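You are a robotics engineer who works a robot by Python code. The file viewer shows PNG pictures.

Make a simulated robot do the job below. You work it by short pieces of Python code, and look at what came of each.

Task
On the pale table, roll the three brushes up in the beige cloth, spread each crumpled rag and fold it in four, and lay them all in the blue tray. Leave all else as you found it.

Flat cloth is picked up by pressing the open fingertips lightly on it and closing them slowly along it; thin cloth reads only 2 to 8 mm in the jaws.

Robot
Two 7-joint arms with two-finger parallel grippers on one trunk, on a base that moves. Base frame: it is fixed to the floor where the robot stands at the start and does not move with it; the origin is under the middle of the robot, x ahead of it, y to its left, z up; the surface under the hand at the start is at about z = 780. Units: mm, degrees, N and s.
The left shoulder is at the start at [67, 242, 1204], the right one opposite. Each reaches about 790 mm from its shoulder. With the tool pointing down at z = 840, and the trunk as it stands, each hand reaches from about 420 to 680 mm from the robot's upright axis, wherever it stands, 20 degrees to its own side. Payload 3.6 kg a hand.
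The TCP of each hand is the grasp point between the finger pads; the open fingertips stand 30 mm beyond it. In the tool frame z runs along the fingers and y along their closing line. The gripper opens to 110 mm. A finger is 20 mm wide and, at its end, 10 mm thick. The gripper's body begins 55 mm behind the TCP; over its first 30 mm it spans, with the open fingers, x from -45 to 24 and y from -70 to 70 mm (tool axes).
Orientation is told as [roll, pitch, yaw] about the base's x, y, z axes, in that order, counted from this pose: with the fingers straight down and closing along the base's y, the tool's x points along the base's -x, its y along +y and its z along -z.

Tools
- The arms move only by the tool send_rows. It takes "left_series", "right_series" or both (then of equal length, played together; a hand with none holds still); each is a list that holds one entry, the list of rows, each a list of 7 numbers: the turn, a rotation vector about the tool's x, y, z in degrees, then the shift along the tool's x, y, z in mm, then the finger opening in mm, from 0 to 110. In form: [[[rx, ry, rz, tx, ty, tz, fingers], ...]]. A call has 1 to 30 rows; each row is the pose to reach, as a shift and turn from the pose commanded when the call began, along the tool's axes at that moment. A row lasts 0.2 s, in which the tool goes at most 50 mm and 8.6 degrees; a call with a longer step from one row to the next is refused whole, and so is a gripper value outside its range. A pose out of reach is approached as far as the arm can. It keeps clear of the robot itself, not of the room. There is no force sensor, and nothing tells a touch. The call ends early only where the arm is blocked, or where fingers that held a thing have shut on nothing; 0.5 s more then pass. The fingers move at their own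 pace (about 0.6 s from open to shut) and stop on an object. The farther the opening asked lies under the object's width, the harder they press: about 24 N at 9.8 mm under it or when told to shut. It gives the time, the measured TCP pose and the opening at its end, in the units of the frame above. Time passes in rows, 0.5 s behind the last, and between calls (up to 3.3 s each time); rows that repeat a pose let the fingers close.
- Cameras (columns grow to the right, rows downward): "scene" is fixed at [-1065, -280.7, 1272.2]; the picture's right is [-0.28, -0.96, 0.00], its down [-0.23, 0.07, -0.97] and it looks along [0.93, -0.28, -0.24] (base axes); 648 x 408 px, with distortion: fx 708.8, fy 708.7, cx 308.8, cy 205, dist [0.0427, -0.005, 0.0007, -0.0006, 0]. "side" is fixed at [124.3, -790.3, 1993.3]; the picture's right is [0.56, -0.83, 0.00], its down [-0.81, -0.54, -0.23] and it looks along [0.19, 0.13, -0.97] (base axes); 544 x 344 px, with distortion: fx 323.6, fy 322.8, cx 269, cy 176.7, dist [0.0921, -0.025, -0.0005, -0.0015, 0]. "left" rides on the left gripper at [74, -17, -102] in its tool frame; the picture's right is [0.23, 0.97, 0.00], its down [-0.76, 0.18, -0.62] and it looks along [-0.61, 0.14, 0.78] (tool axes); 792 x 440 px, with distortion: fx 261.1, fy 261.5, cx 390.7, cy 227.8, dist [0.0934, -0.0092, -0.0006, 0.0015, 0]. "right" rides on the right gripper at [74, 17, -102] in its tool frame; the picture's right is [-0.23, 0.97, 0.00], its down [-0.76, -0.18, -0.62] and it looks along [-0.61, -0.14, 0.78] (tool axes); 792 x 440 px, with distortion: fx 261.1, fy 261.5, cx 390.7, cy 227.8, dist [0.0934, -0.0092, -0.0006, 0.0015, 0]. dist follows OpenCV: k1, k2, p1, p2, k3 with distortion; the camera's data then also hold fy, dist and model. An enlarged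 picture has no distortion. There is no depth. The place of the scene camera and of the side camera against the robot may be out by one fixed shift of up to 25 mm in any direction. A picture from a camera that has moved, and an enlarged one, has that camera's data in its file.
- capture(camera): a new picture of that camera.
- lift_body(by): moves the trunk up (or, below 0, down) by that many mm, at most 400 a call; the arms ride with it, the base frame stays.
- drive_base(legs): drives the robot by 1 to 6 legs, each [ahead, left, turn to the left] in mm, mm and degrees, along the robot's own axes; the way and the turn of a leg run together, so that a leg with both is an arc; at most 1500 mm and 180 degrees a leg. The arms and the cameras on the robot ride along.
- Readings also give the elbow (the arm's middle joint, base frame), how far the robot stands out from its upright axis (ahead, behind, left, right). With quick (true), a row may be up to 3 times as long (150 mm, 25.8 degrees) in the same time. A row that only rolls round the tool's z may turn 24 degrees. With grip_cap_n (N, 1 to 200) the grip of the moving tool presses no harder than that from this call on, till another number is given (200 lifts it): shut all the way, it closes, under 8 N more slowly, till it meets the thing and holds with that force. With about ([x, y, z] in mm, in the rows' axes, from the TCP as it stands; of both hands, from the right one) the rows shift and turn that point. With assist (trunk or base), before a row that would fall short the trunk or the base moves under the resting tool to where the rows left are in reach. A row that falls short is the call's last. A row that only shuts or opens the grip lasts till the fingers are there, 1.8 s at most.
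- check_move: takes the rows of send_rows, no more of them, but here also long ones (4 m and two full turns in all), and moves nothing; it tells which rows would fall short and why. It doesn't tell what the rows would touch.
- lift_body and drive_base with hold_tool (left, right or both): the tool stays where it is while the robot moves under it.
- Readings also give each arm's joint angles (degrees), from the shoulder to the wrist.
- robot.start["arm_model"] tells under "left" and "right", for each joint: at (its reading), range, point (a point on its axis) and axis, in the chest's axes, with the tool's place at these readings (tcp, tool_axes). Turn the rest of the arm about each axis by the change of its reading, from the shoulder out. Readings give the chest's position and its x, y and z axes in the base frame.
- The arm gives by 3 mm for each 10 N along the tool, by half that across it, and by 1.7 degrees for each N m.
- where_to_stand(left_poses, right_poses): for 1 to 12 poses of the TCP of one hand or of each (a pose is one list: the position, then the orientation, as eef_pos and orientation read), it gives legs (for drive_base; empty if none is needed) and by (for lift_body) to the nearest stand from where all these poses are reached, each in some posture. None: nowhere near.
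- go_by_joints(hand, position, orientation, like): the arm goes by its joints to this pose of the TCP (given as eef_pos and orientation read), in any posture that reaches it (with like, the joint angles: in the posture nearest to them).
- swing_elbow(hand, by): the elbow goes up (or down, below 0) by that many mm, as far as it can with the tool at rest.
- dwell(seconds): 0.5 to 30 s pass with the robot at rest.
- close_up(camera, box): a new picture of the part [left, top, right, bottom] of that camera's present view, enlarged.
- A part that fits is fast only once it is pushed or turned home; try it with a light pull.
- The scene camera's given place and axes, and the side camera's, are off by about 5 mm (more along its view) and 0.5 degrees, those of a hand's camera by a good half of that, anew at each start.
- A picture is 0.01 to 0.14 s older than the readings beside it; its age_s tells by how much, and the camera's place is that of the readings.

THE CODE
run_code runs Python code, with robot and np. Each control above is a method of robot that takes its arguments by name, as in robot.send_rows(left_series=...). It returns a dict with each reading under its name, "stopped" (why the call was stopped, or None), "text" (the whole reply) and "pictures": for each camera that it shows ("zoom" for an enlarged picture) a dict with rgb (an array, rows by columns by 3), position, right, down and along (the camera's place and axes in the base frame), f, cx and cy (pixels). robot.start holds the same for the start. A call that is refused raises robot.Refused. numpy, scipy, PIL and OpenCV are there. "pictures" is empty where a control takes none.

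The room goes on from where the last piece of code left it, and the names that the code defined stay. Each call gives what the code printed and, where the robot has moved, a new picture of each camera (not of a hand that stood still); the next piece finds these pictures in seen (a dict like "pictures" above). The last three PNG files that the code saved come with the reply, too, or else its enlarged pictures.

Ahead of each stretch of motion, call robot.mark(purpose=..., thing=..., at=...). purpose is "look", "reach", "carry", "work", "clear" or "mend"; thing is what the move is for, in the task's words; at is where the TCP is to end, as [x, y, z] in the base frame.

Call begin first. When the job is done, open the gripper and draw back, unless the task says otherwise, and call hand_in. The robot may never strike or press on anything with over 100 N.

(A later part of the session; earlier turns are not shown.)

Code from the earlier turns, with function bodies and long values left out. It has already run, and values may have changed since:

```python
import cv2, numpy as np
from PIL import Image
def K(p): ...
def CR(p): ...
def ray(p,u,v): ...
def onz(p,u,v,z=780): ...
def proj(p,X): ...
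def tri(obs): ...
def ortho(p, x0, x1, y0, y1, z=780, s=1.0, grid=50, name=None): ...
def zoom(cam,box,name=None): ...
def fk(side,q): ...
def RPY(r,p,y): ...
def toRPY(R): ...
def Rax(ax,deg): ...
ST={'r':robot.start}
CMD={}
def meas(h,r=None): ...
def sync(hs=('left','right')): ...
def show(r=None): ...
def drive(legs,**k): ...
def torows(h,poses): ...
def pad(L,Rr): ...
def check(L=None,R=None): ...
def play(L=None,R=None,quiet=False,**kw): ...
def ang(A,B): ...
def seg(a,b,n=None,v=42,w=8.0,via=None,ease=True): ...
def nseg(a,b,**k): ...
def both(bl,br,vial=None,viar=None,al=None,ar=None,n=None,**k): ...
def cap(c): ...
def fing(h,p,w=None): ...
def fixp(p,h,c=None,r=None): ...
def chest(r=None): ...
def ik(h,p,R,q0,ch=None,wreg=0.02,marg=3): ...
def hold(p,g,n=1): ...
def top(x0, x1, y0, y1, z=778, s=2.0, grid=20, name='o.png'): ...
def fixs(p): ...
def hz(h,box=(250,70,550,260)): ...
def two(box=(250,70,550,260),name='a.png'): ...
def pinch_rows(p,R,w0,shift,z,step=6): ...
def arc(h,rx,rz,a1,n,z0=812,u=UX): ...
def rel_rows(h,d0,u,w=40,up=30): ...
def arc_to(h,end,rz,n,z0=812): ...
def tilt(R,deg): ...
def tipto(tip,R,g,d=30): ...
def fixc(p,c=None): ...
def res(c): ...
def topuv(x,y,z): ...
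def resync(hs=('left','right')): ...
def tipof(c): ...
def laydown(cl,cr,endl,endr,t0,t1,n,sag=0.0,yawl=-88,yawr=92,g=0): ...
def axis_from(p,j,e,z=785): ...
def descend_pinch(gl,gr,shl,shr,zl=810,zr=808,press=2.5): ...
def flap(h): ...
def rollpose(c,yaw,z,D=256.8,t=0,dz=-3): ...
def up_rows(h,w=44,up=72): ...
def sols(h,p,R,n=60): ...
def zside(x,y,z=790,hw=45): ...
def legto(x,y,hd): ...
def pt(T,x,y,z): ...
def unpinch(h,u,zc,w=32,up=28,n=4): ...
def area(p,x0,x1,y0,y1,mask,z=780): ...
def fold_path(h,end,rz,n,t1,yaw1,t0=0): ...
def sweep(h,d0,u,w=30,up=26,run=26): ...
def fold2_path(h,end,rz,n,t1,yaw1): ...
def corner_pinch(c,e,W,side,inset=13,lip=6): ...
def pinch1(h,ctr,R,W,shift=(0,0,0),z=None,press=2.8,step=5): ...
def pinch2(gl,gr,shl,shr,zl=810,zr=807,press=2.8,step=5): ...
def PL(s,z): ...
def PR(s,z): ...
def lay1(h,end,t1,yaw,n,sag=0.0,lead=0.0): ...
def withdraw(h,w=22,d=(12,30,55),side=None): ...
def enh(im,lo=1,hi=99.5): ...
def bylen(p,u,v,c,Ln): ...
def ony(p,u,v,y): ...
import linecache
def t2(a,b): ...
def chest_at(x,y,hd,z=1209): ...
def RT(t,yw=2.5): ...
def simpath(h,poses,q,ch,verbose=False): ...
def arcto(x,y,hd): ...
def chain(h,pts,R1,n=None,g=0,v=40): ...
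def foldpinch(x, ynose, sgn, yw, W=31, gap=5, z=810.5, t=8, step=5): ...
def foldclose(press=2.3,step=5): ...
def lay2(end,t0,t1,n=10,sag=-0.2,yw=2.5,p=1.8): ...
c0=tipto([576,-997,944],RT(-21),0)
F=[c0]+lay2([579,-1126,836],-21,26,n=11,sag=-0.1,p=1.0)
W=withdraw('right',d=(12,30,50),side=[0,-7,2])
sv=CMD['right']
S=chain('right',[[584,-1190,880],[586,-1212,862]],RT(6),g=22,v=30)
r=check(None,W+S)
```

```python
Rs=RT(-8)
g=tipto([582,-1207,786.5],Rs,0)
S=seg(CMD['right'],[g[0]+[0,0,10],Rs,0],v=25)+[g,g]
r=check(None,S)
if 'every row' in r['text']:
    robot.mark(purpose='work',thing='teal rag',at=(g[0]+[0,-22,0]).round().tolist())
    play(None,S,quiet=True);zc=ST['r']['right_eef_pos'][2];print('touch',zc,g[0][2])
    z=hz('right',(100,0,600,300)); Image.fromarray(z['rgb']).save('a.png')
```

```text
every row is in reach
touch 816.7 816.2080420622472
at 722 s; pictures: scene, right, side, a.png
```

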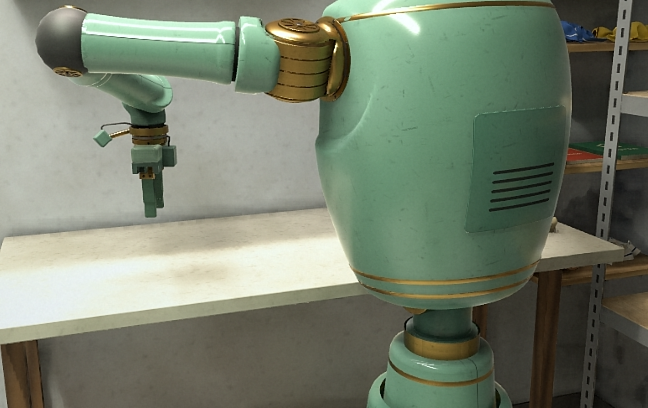

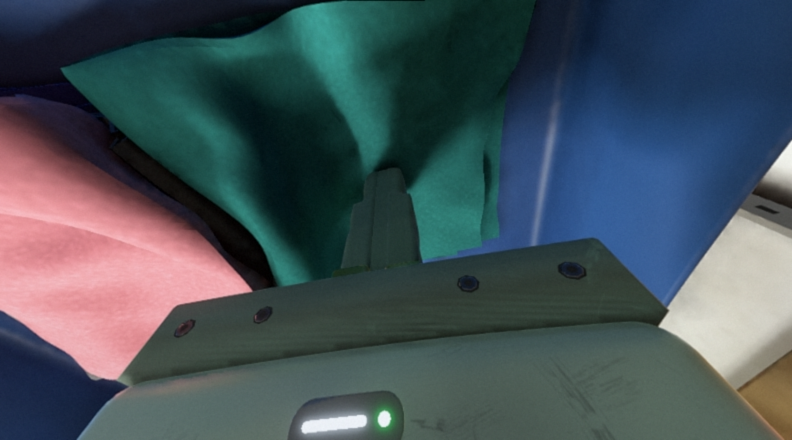

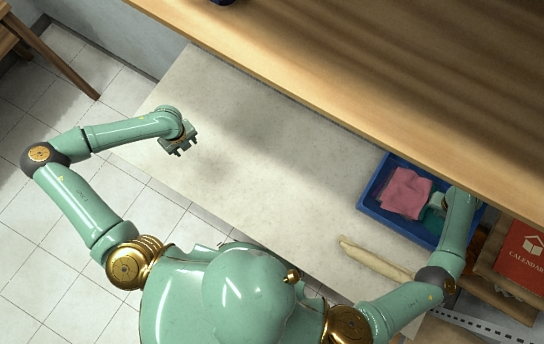

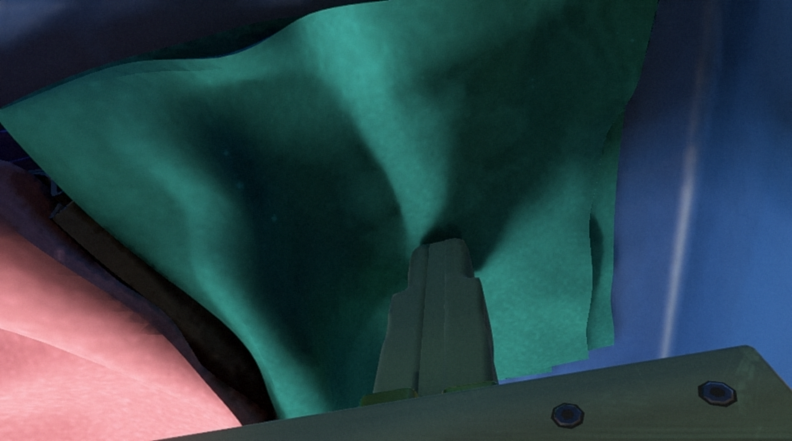

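```python
p=g[0]+[0,0,-2.5]
S=[[p,Rs,0]]+[[p+[1*k/4,-22*k/4,0],Rs,0] for k in(1,2,3,4)]
play(None,S,quiet=True);print(ST['r']['right_eef_pos'],S[-1][0])
e=S[-1][0]
S=[[e+[0,0,8],Rs,0],[e+[-3,4,35],Rs,8],[e+[-15,14,70],Rs,20],[e+[-35,25,95],Rs,30]]
robot.mark(purpose='clear',thing='teal rag',at=S[-1][0].round().tolist())
play(None,S)
z=hz('right',(100,0,600,300)); Image.fromarray(z['rgb']).save('a.png');ST['z']=z
im=ortho(top(420,700,-1330,-940,z=800,s=2.5,grid=50),420,700,-1330,-940,z=800,s=2.5,grid=50)
Image.fromarray(np.clip(im*1.5,0,255).astype(np.uint8)).save('o.png')
```

```text
[582.3, -1224.7, 815.9] [  582.81788064 -1224.82878083   813.70804206]
t 725.0 stopped None base [-61.9, -802.3, 14.6] chest [-12.2, -791.0, 1207.4]
  left [261.4, -359.7, 945.3] [-0.1, -0.1, -105.1] w 58.6 q [115.5, 66.7, -125.3, 113.8, 113.0, -83.1, -50.9] elb [12.7, -248.0, 1234.1] cmd [ 262. -360.  945.]
  right [546.9, -1199.8, 909.4] [8.3, 0.2, -177.3] w 30.5 q [57.6, 63.8, -51.1, 74.9, 100.9, -109.5, -126.7] elb [264.9, -1247.1, 1118.0] cmd [  547.8 -1199.8   908.7]
at 725 s; pictures: scene, right, side, a.png, o.png
```

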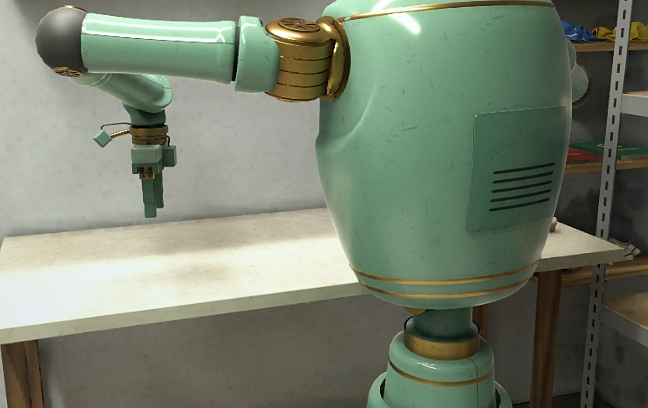

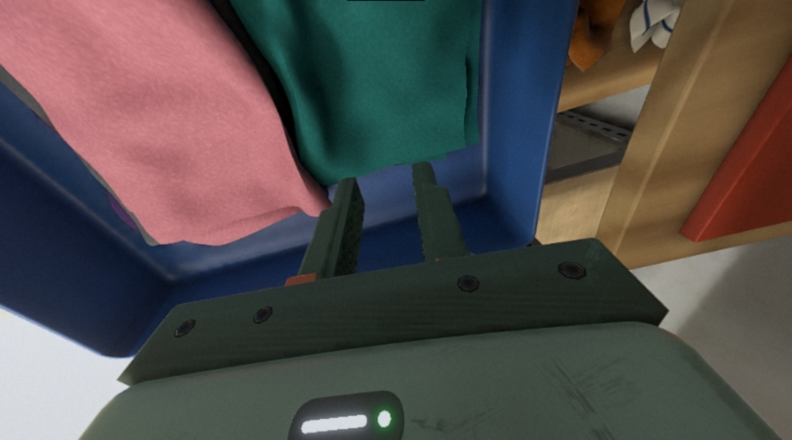

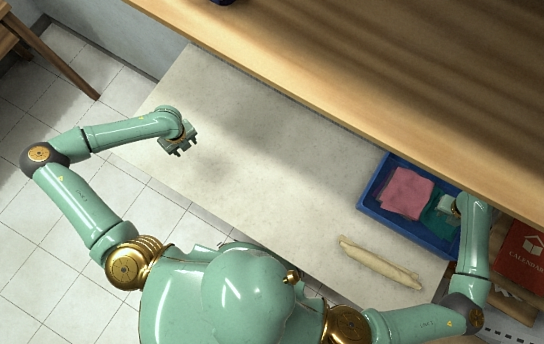

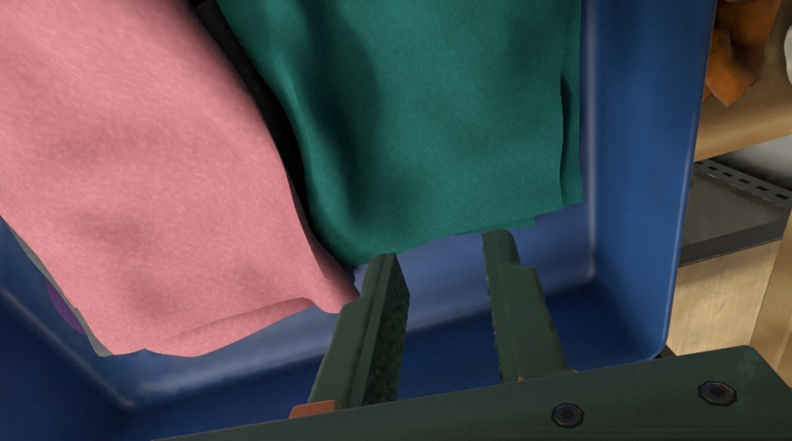

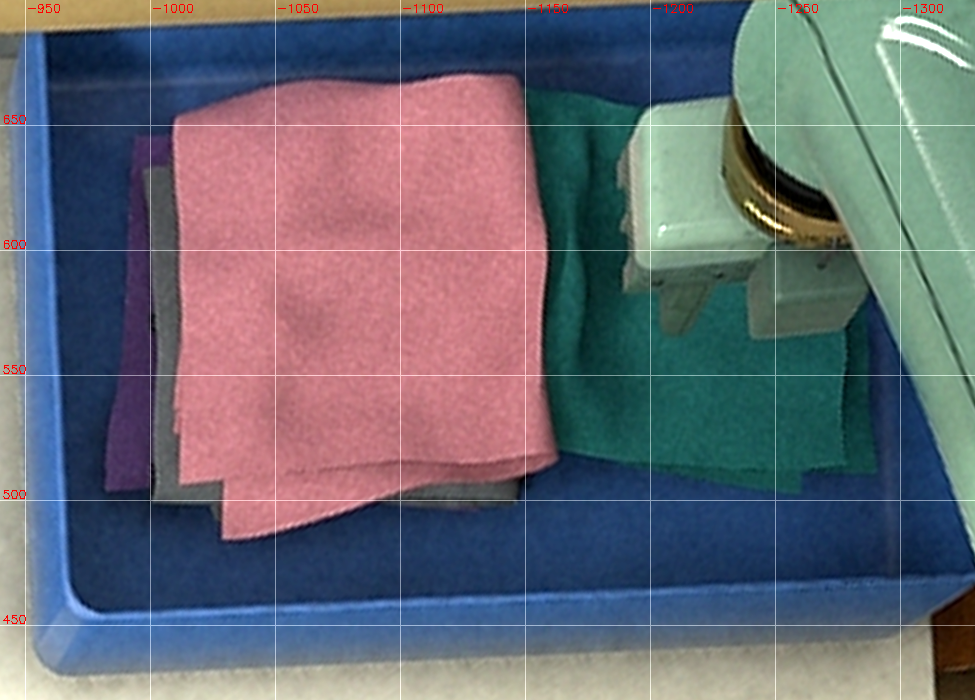

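```python
ks=[k for k in linecache.cache if 'grip_cap_n=12' in ''.join(linecache.cache[k][2]) or 'rollpose(' in ''.join(linecache.cache[k][2])]
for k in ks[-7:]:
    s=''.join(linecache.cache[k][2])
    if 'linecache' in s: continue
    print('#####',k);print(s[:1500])
im=ortho(top(240,400,-1320,-930,z=795,s=2.5,grid=20),240,400,-1320,-930,z=795,s=2.5,grid=20);Image.fromarray(im).save('o.png')
```

```text
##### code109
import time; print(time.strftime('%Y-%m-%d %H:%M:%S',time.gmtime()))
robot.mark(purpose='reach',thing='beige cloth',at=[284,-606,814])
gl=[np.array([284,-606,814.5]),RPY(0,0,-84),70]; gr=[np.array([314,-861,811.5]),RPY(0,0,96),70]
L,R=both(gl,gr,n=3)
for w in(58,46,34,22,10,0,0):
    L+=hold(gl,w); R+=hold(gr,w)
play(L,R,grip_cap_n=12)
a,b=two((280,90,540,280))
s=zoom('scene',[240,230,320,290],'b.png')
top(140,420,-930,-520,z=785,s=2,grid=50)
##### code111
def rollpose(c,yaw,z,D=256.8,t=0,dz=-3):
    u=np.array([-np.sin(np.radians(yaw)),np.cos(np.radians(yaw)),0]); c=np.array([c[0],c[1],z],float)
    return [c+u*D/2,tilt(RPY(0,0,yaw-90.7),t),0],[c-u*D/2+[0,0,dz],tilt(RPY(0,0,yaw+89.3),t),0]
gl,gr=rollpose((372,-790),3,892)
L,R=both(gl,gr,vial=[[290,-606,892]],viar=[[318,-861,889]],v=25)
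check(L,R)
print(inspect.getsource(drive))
at 725 s; pictures: o.png
```

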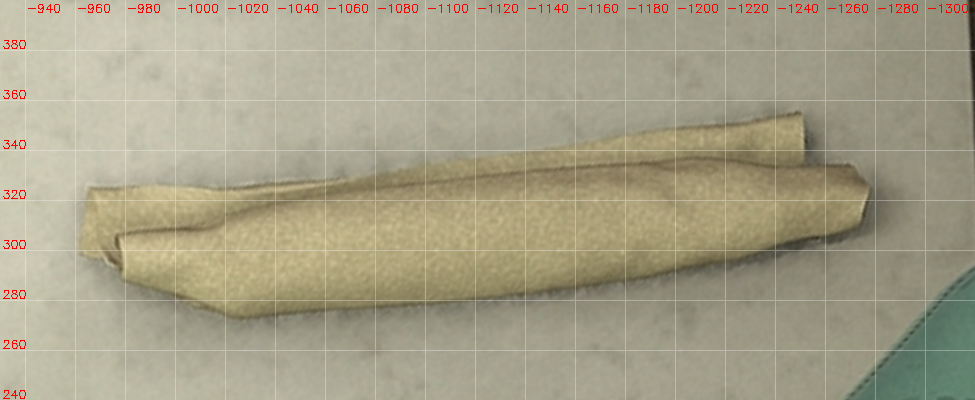

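```python
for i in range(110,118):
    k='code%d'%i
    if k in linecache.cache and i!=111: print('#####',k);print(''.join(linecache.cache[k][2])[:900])
def rebase(pose,b_from,b_to):
    dR=Rax([0,0,1],b_to[2]-b_from[2]);p=np.array(pose[0],float)-[b_from[0],b_from[1],0]
    return [dR@p+[b_to[0],b_to[1],0],dR@pose[1],pose[2]]
cur=ST['r']['robot x, y, heading']
for B in[(-35,-835,-14),(-40,-850,-10),(-30,-820,-15)]:
    HL=[np.array([298,-1000,935.]),RPY(0,0,-87),70];HR=[np.array([314,-1252,935.]),Rax([1,0,0],-8)@RPY(0,0,93),70]
    print(B)
    for h,H,pts in(('left',HL,[[298,-1000,818],[330,-1003,940],[490,-1008,935],[472,-1008,828]]),('right',HR,[[314,-1252,815],[345,-1255,940],[502,-1260,935],[483,-1260,830]])):
        q=np.array(ST['r'][h+'_joint angles']);q,w,_,_=simpath(h,[CMD[h],rebase(H,B,cur)],q,chest())
        P=[H,H]+[[np.array(p,float),H[1],0] for p in pts]
        print(h,round(w,1),simpath(h,P,q,chest_at(*B,z=1207),verbose=True)[1:])
```

```text
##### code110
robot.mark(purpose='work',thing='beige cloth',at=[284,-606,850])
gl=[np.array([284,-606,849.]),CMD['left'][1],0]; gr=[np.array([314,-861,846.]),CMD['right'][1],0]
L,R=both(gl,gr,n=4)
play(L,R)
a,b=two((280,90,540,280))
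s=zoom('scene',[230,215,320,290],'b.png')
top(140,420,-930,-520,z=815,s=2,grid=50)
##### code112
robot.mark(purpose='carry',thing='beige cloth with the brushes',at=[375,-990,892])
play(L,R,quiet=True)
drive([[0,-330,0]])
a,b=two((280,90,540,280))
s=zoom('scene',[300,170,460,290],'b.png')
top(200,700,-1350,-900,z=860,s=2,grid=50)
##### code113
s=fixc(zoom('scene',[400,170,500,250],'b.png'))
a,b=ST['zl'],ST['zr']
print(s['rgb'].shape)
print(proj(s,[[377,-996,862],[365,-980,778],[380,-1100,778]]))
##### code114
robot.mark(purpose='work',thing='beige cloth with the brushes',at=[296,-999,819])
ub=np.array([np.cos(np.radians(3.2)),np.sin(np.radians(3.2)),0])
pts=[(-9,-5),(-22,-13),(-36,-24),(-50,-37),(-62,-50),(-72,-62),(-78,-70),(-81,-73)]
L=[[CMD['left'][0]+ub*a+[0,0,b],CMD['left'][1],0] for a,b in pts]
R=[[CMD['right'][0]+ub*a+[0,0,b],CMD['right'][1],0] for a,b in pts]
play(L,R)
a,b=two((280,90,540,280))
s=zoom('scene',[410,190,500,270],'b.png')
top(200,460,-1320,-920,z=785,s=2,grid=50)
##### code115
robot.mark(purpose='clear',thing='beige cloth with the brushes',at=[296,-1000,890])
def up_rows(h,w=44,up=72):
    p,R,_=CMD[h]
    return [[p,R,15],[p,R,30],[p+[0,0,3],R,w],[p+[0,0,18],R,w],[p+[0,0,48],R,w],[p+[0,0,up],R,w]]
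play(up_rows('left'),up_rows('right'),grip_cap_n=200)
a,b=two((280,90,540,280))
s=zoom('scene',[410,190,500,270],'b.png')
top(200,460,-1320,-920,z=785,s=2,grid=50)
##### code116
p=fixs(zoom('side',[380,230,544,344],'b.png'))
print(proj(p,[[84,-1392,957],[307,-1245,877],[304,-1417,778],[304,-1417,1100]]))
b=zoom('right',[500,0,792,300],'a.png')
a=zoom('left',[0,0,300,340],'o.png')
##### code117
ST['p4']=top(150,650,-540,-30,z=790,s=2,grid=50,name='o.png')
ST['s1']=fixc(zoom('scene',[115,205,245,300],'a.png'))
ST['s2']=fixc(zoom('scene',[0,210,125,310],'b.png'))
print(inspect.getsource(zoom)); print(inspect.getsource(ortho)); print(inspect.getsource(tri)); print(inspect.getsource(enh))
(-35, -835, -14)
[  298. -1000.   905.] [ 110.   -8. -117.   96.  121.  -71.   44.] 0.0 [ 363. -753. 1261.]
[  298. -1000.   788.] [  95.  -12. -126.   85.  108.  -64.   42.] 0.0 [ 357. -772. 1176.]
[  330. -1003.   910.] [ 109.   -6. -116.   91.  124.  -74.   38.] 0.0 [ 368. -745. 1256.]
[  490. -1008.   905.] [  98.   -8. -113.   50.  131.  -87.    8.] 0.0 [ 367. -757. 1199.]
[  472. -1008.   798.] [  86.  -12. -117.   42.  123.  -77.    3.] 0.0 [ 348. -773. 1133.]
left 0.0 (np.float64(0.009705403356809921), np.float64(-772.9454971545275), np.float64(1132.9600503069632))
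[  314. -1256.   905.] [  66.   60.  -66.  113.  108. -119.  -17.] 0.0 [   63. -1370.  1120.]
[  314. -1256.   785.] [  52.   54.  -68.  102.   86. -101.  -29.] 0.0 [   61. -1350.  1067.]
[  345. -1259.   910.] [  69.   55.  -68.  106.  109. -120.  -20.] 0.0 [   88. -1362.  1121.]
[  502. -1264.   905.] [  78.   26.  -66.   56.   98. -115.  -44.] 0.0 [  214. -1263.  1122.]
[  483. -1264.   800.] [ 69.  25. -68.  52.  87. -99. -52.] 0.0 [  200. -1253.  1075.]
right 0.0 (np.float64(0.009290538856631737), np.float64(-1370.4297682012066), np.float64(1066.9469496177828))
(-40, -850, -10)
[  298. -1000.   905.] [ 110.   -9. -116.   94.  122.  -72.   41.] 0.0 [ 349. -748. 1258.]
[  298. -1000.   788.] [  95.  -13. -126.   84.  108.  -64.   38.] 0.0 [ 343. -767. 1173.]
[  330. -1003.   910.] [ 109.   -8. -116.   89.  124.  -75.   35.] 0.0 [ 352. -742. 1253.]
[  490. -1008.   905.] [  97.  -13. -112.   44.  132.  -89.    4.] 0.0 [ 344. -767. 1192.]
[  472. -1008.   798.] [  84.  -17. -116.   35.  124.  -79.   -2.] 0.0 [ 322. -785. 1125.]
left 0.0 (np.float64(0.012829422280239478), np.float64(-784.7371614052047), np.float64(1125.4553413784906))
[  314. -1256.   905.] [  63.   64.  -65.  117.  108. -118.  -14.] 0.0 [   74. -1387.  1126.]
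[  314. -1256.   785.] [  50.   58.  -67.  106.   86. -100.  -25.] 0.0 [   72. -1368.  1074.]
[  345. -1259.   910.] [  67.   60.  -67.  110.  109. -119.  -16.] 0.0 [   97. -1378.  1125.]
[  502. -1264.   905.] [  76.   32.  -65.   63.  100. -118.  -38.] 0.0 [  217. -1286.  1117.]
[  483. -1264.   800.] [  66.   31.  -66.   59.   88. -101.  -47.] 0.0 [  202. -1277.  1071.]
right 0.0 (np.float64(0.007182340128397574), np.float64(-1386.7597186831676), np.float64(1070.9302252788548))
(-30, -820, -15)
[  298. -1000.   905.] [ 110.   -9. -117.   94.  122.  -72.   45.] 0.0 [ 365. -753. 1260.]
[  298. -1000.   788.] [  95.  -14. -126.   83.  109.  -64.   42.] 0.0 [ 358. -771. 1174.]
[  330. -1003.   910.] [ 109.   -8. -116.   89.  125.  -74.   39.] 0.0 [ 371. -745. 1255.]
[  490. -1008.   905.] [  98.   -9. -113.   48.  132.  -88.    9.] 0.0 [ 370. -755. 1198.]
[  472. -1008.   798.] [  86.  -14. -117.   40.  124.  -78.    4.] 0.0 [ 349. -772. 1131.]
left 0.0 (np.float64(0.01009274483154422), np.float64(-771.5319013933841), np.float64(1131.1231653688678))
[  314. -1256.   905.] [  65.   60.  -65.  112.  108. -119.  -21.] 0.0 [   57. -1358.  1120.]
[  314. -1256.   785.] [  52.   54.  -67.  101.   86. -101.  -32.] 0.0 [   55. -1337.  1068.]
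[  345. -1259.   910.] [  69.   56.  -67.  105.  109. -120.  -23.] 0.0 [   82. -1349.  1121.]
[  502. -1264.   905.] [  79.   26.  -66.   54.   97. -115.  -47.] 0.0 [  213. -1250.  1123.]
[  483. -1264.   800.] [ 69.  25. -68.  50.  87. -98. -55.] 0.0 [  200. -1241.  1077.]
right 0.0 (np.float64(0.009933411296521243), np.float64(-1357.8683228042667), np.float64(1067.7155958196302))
at 725 s; pictures: none, as the robot has not moved
```

```python
B=(-35,-820,-16);cur=ST['r']['robot x, y, heading']
HL=[np.array([298,-1000,935.]),RPY(0,0,-87),60];HR=[np.array([314,-1252,935.]),Rax([1,0,0],-8)@RPY(0,0,93),60]
gl,gr=rebase(HL,B,cur),rebase(HR,B,cur);print(gl[0],gr[0])
L,R=both(gl,gr,viar=[[520,-1150,960]],v=44,w=8.2)
print(len(L),min(tipof(x)[2] for x in R))
r=check(L,R)
if 'every row' in r['text']:
    robot.mark(purpose='reach',thing='beige cloth with the brushes',at=[314,-1252,816])
    play(L,R)
    el=np.array(ST['r']['right_elbow']);print('elbow after turn',rebase([el,np.eye(3),0],cur,B)[0].round())
```

```text
[ 316.35454983 -787.72277342  935.        ] [ 458.40485903 -996.48510157  935.        ]
11 886.7281411681255
every row is in reach
t 727.8 stopped None base [-61.9, -802.3, 14.6] chest [-11.3, -791.0, 1204.9]
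  left [315.6, -788.6, 934.9] [0.2, -0.1, -56.4] w 58.6 q [110.6, -7.4, -116.5, 96.1, 121.1, -72.0, 46.4] elb [254.1, -539.1, 1258.8] cmd [ 316.4 -787.7  935. ]
  right [457.0, -995.5, 935.8] [0.5, 8.3, 123.8] w 58.6 q [66.9, 58.2, -66.3, 111.9, 108.7, -120.6, -18.5] elb [293.8, -1219.9, 1117.0] cmd [ 458.4 -996.5  935. ]
elbow after turn [   59. -1361.  1117.]
at 728 s; pictures: scene, right, left, side
```

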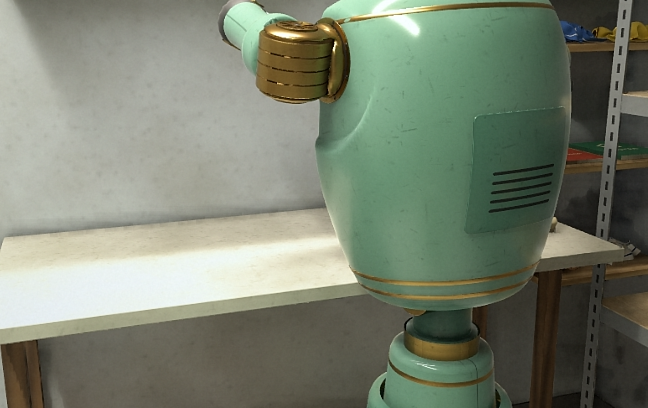

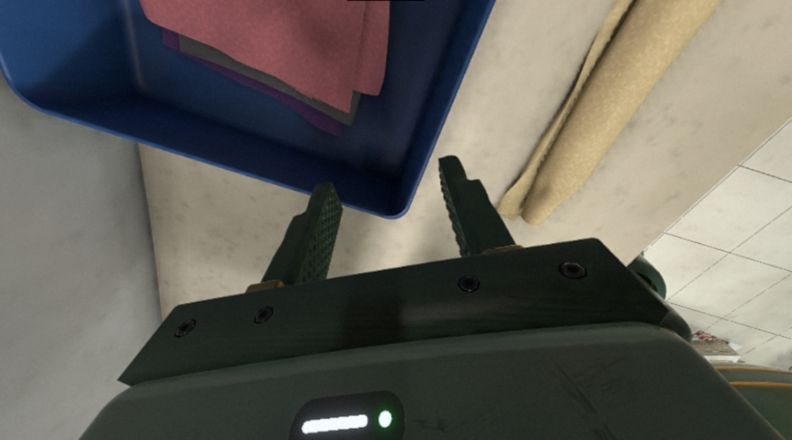

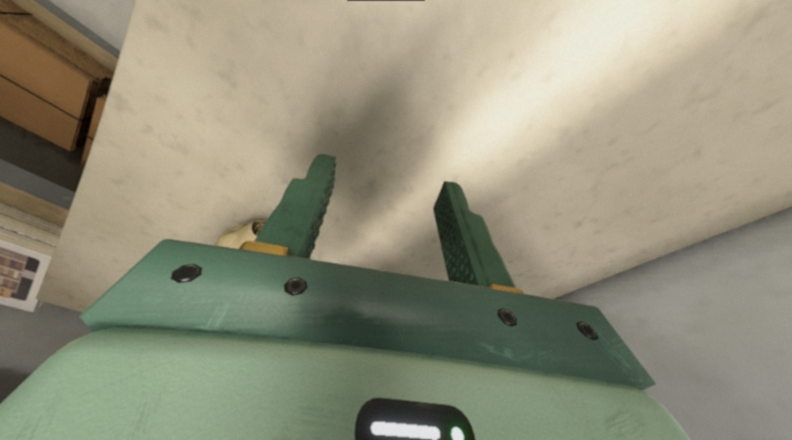

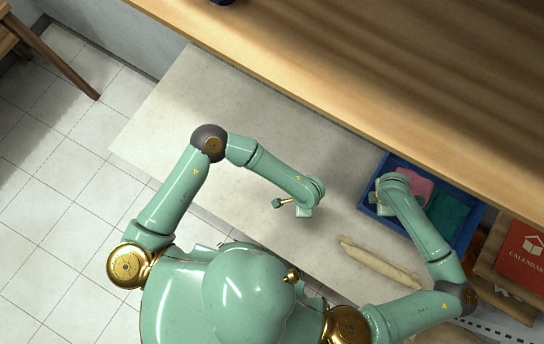

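```python
r=robot.swing_elbow(hand='right',by=-140);ST['r']=r;show()
el=np.array(r['right_elbow']);e2=rebase([el,np.eye(3),0],r['robot x, y, heading'],B)[0];print('elbow after turn',e2.round(),r['stands out'])
if e2[1]>-1320 and not r['stopped']:
    drive([arcto(*B)])
    a,b=two((200,60,600,300))
    top(200,700,-1400,-900,z=800,s=1.8,grid=50)
```

```text
t 729.3 stopped None base [-61.9, -802.3, 14.6] chest [-11.9, -791.3, 1207.4]
  left [315.2, -787.6, 935.3] [0.2, -0.1, -56.4] w 58.6 q [110.3, -7.2, -116.8, 96.1, 120.8, -71.7, 46.3] elb [253.0, -539.1, 1259.8] cmd [ 316.4 -787.7  935. ]
  right [457.5, -996.7, 936.0] [0.4, 8.2, 123.6] w 58.6 q [40.9, 43.4, -29.4, 111.5, 119.7, -160.1, -2.1] elb [266.1, -1178.0, 1022.0] cmd [ 458.4 -996.5  935. ]
elbow after turn [   56. -1310.  1022.] [510.0, 310.0, 300.0, 520.0]
t 731.7 stopped None base [-30.6, -819.2, -17.0] chest [14.7, -834.5, 1207.6]
  left [295.8, -1002.1, 935.7] [0.2, -0.1, -87.9] w 58.6 q [110.3, -7.2, -116.7, 96.1, 120.8, -71.7, 46.3] elb [373.2, -758.1, 1261.2] cmd [  295.8 -1002.1   935.7]
  right [308.2, -1254.5, 935.7] [0.4, 8.1, 92.1] w 58.6 q [40.9, 43.3, -29.5, 111.4, 119.5, -159.9, -2.3] elb [50.1, -1309.9, 1021.9] cmd [  308.2 -1254.5   935.7]
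at 732 s; pictures: scene, right, left, side, a.png, o.png
```

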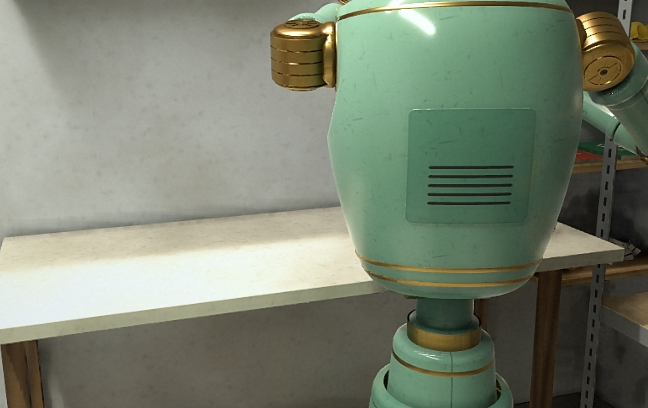

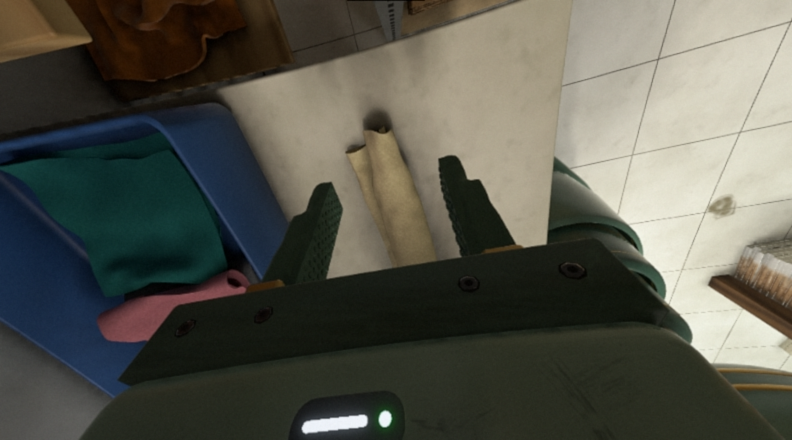

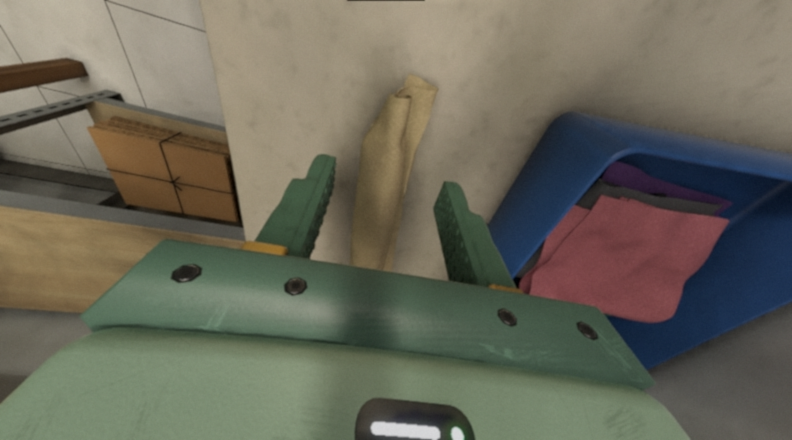

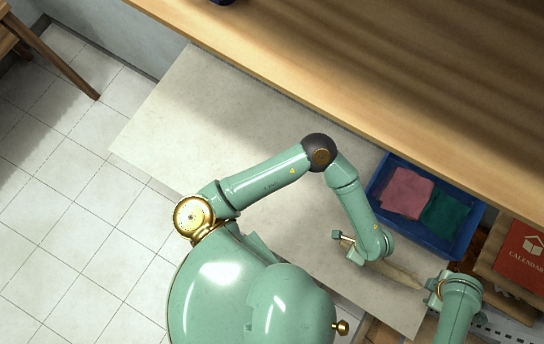

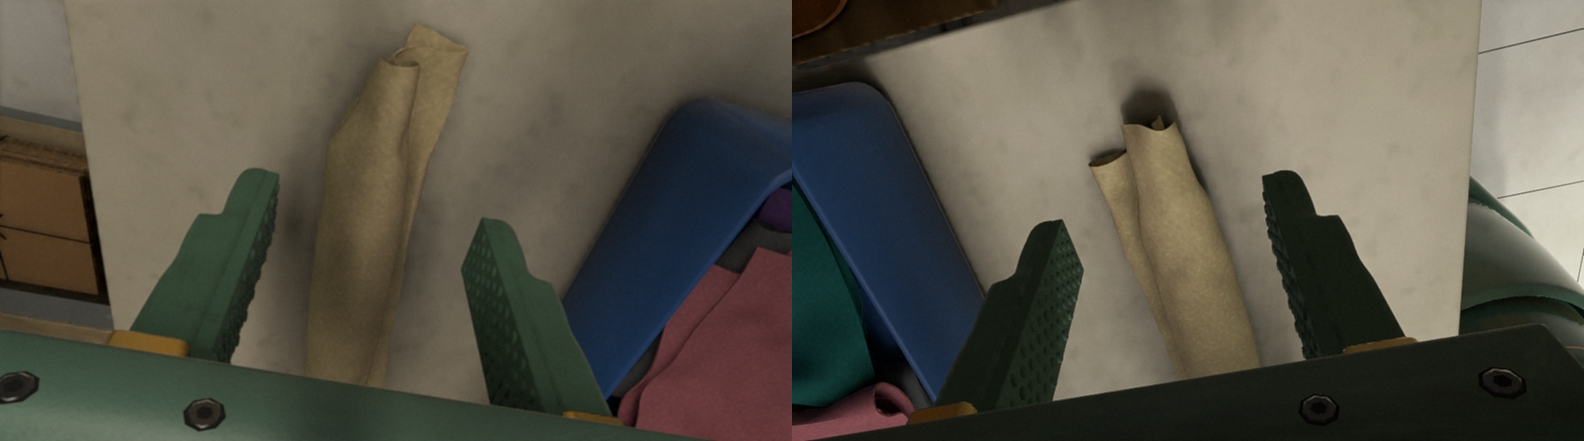

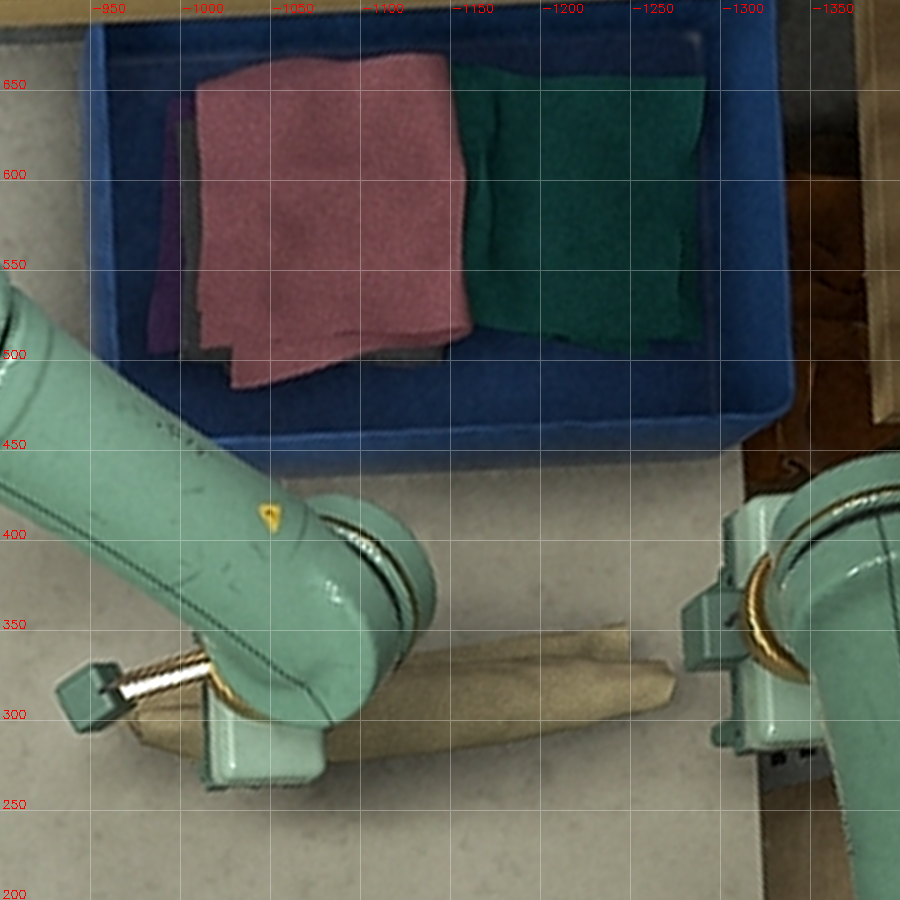

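```python
a,b=ST['zl'],ST['zr']
for nm,p,uv,z in[('L end',a,(400,64),803),('L near side',a,(360,98),790),('L far side',a,(413,100),795),('L shoulder',a,(330,142),790),('L tail',a,(468,50),782),('L tail2',a,(450,100),782),
                 ('R end',b,(358,130),808),('R near',b,(398,165),795),('R far',b,(336,165),795),('R tail',b,(297,166),784),('R tail2',b,(320,230),784)]:
    print(nm,onz(p,*uv,z).round())
resync(['left','right'])
```

```text
L end [ 301. -978.  803.]
L near side [  288. -1000.   790.]
L far side [ 312. -993.  795.]
L shoulder [  278. -1025.   790.]
L tail [ 332. -969.  782.]
L tail2 [ 331. -992.  782.]
R end [  318. -1270.   808.]
R near [  303. -1247.   795.]
R far [  334. -1253.   795.]
R tail [  356. -1253.   784.]
R tail2 [  353. -1216.   784.]
at 732 s; pictures: none, as the robot has not moved
```

```python
Rl_=RPY(0,0,-86);Rr_=Rax([0,0,1],4)@Rax([1,0,0],-8)@RPY(0,0,90)
gl=[np.array([304,-999,815.]),Rl_,70]; gr=tipto([325,-1250,783],Rr_,70)
L,R=both(gl,gr,vial=[[303,-999,880]],viar=[[323,-1247,880]],v=30)
r=check(L,R)
if 'every row' in r['text']:
    robot.mark(purpose='reach',thing='beige cloth with the brushes',at=gr[0].round().tolist())
    play(L,R)
    a,b=two((260,80,540,280))
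```

```text
every row is in reach
t 734.1 stopped None base [-30.6, -819.1, -17.0] chest [14.7, -834.6, 1207.4]
  left [304.4, -999.5, 815.4] [0.0, -0.2, -86.0] w 68.6 q [92.2, -8.8, -123.0, 85.0, 105.4, -67.3, 45.4] elb [370.8, -764.1, 1162.0] cmd [ 304. -999.  815.]
  right [325.1, -1246.0, 812.9] [-0.1, 8.1, 94.0] w 69.9 q [29.8, 33.3, -28.5, 97.9, 77.5, -128.3, -37.9] elb [38.0, -1260.0, 966.2] cmd [  324.7 -1245.8   812.7]
at 734 s; pictures: scene, right, left, side, a.png
```

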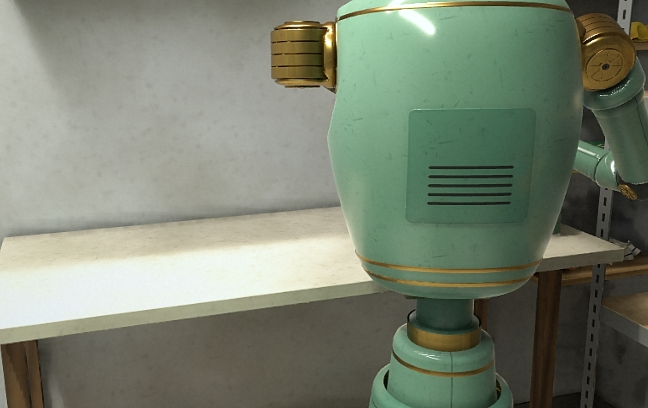

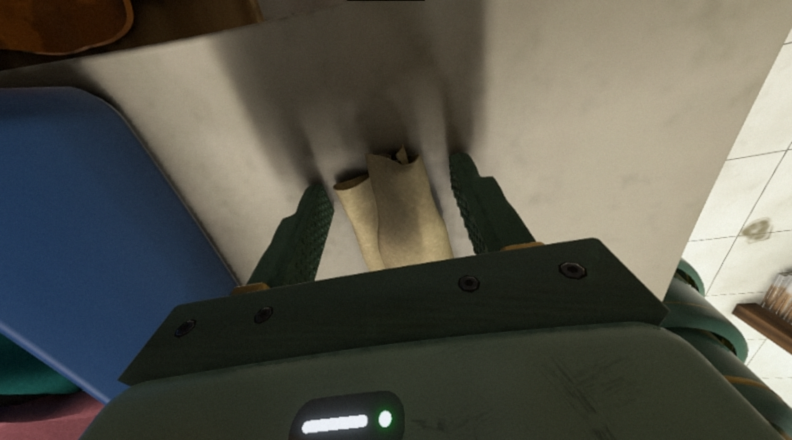

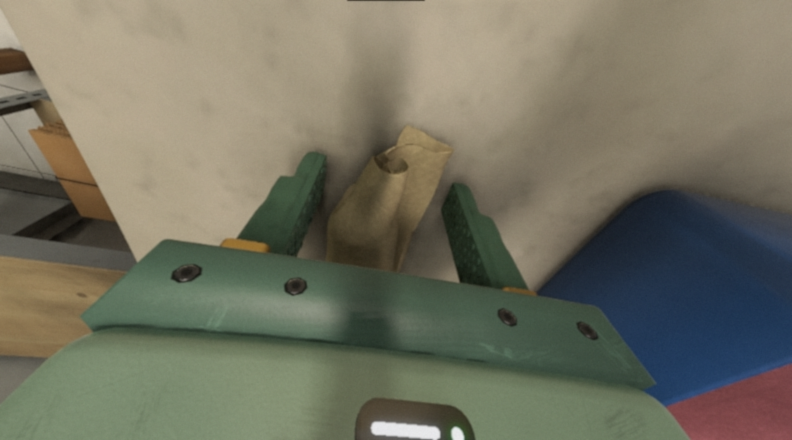

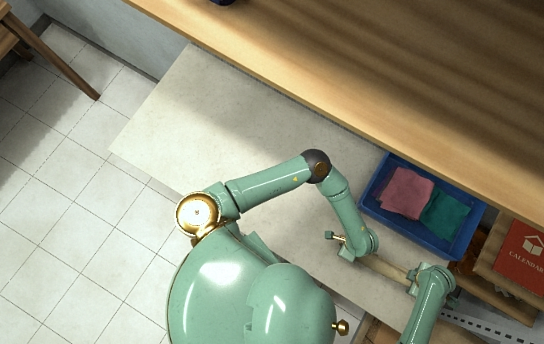

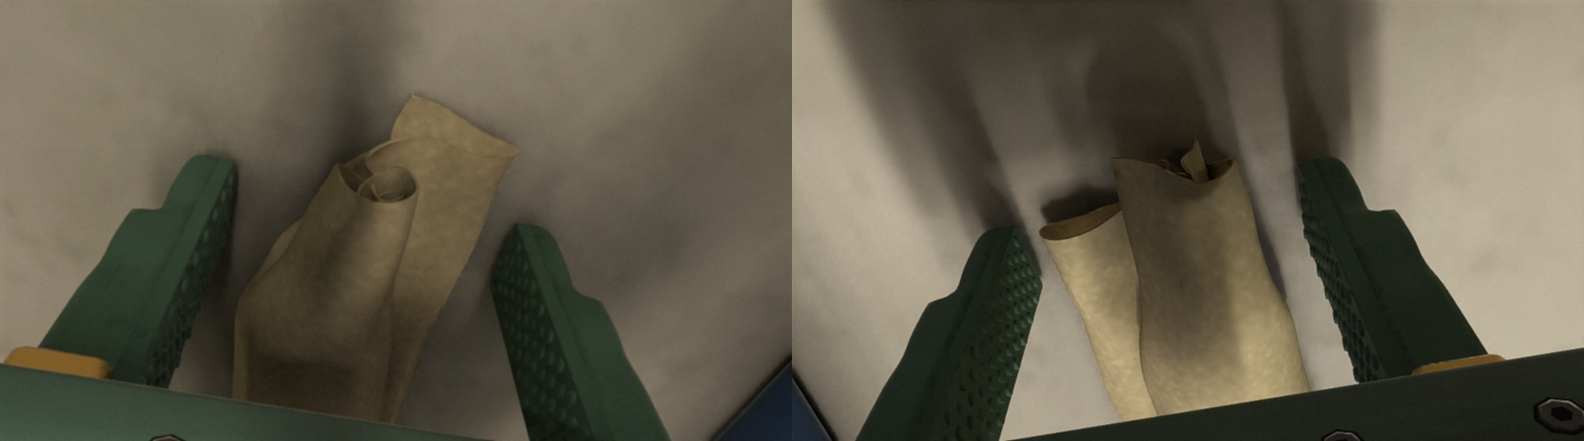

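```python
L=[];R=[]
for w in(58,46,34,22,10,0,0):
    L+=hold(gl,w); R+=hold(gr,w)
play(L,R,grip_cap_n=12)
a,b=two((260,80,540,280))
```

```text
t 742.8 stopped None base [-30.6, -819.1, -17.0] chest [14.4, -834.4, 1207.5]
  left [304.5, -999.3, 815.4] [-0.2, -0.2, -86.0] w 8.9 q [92.1, -8.7, -122.9, 84.8, 105.6, -67.4, 45.1] elb [371.9, -762.8, 1161.1] cmd [ 304. -999.  815.]
  right [324.7, -1246.0, 814.2] [0.0, 7.8, 94.1] w 6.2 q [30.0, 33.4, -28.5, 97.9, 78.1, -128.4, -37.9] elb [39.0, -1261.0, 966.9] cmd [  324.7 -1245.8   812.7]
at 743 s; pictures: scene, right, left, side, a.png
```

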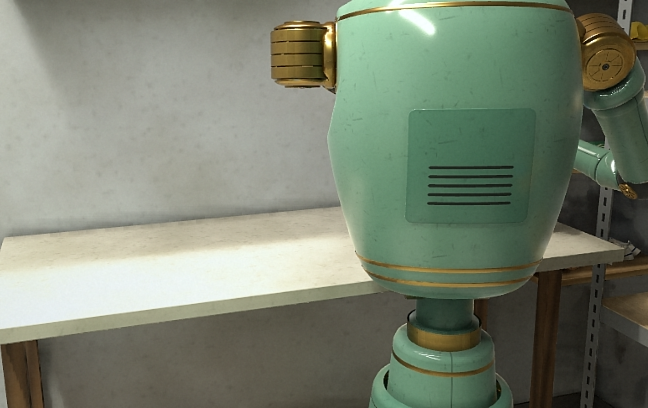

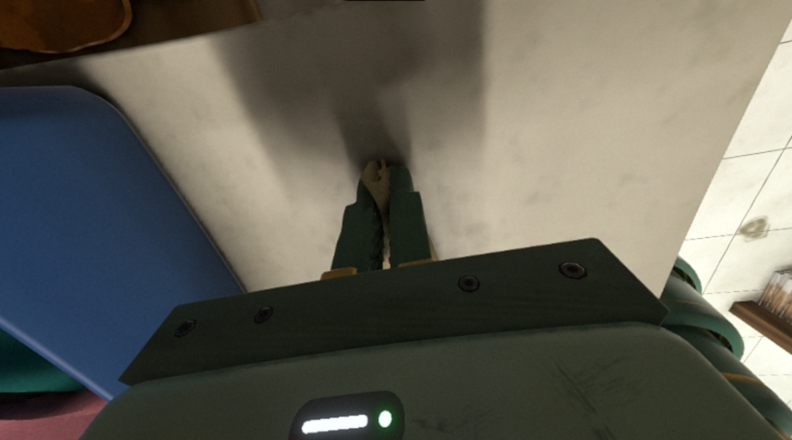

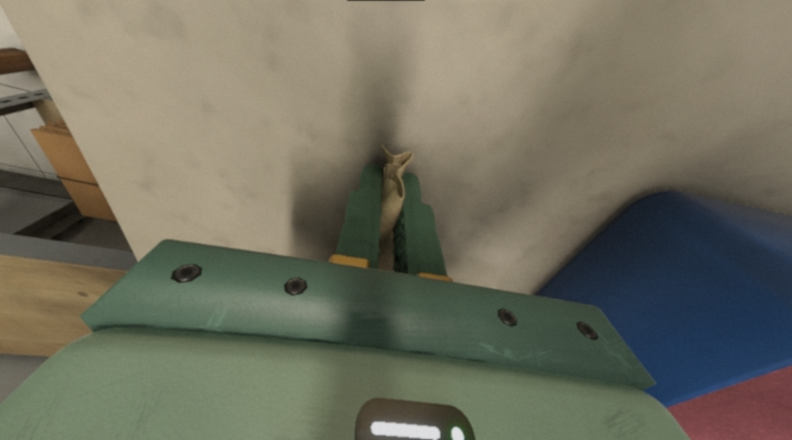

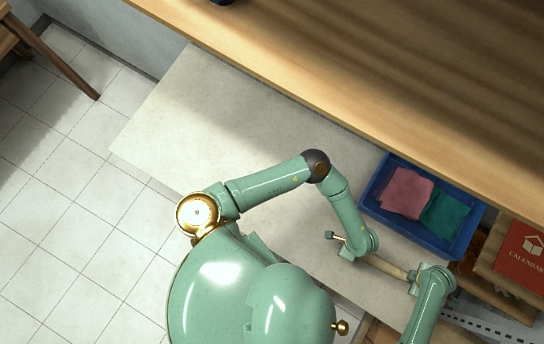

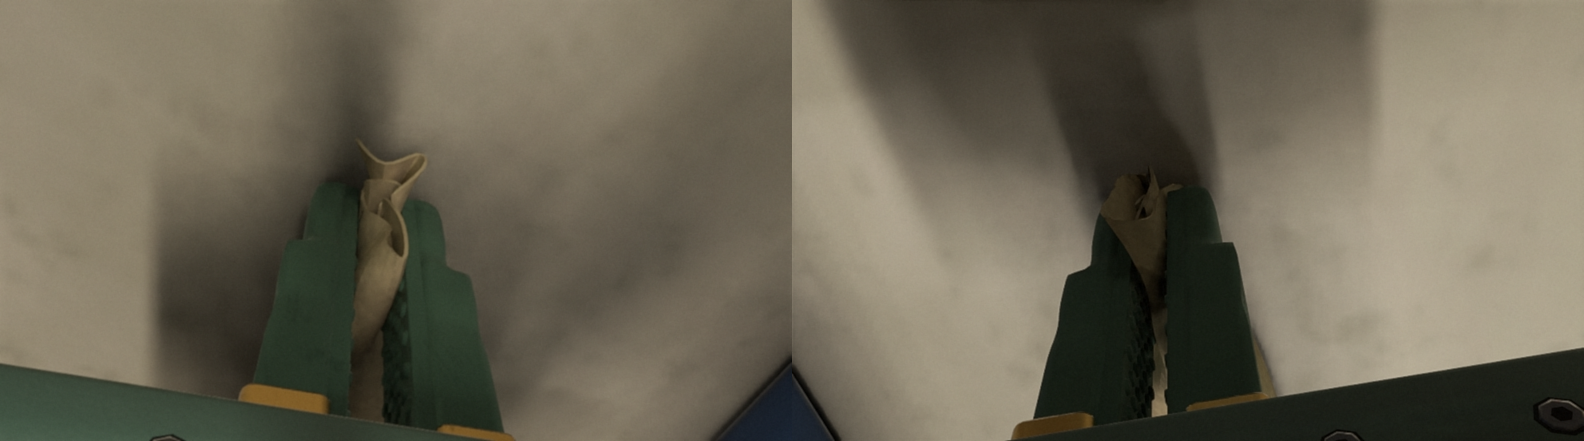

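```python
robot.mark(purpose='carry',thing='beige cloth with the brushes',at=[485,-1256,830])
l0,r0=CMD['left'],CMD['right']
def rp(dx,dy,dz,yaw=0):
    c=(tipof(l0)+tipof(r0))/2;dR=Rax([0,0,1],yaw);out=[]
    for p in(l0,r0): out.append([c+dR@(p[0]-c)+[dx,dy,dz],dR@p[1],0])
    return out
P=[rp(0,0,6),rp(1,0,20),rp(4,0,40),rp(10,0,62),rp(16,0,76)]
L=[p[0] for p in P];R=[p[1] for p in P]
r=check(L,R)
if 'every row' in r['text']:
    play(L,R)
    a,b=two((260,80,540,280))
    top(220,480,-1350,-930,z=870,s=2.2,grid=50)
    Sc=zoom('scene',[520,170,648,260]);Image.fromarray(Sc['rgb']).save('b.png')
```

```text
every row is in reach
t 745.8 stopped None base [-30.6, -819.1, -17.0] chest [14.8, -834.7, 1207.4]
  left [320.4, -999.2, 890.2] [-0.3, -0.1, -86.0] w 8.6 q [101.4, -5.0, -117.3, 90.7, 114.6, -73.2, 44.8] elb [383.0, -748.2, 1212.9] cmd [ 320. -999.  891.]
  right [340.7, -1245.7, 888.8] [0.2, 7.9, 94.2] w 5.7 q [41.6, 38.4, -34.5, 102.1, 98.2, -141.6, -22.1] elb [66.9, -1291.0, 1007.9] cmd [  340.7 -1245.8   888.7]
at 747 s; pictures: scene, right, left, side, a.png, o.png, b.png
```

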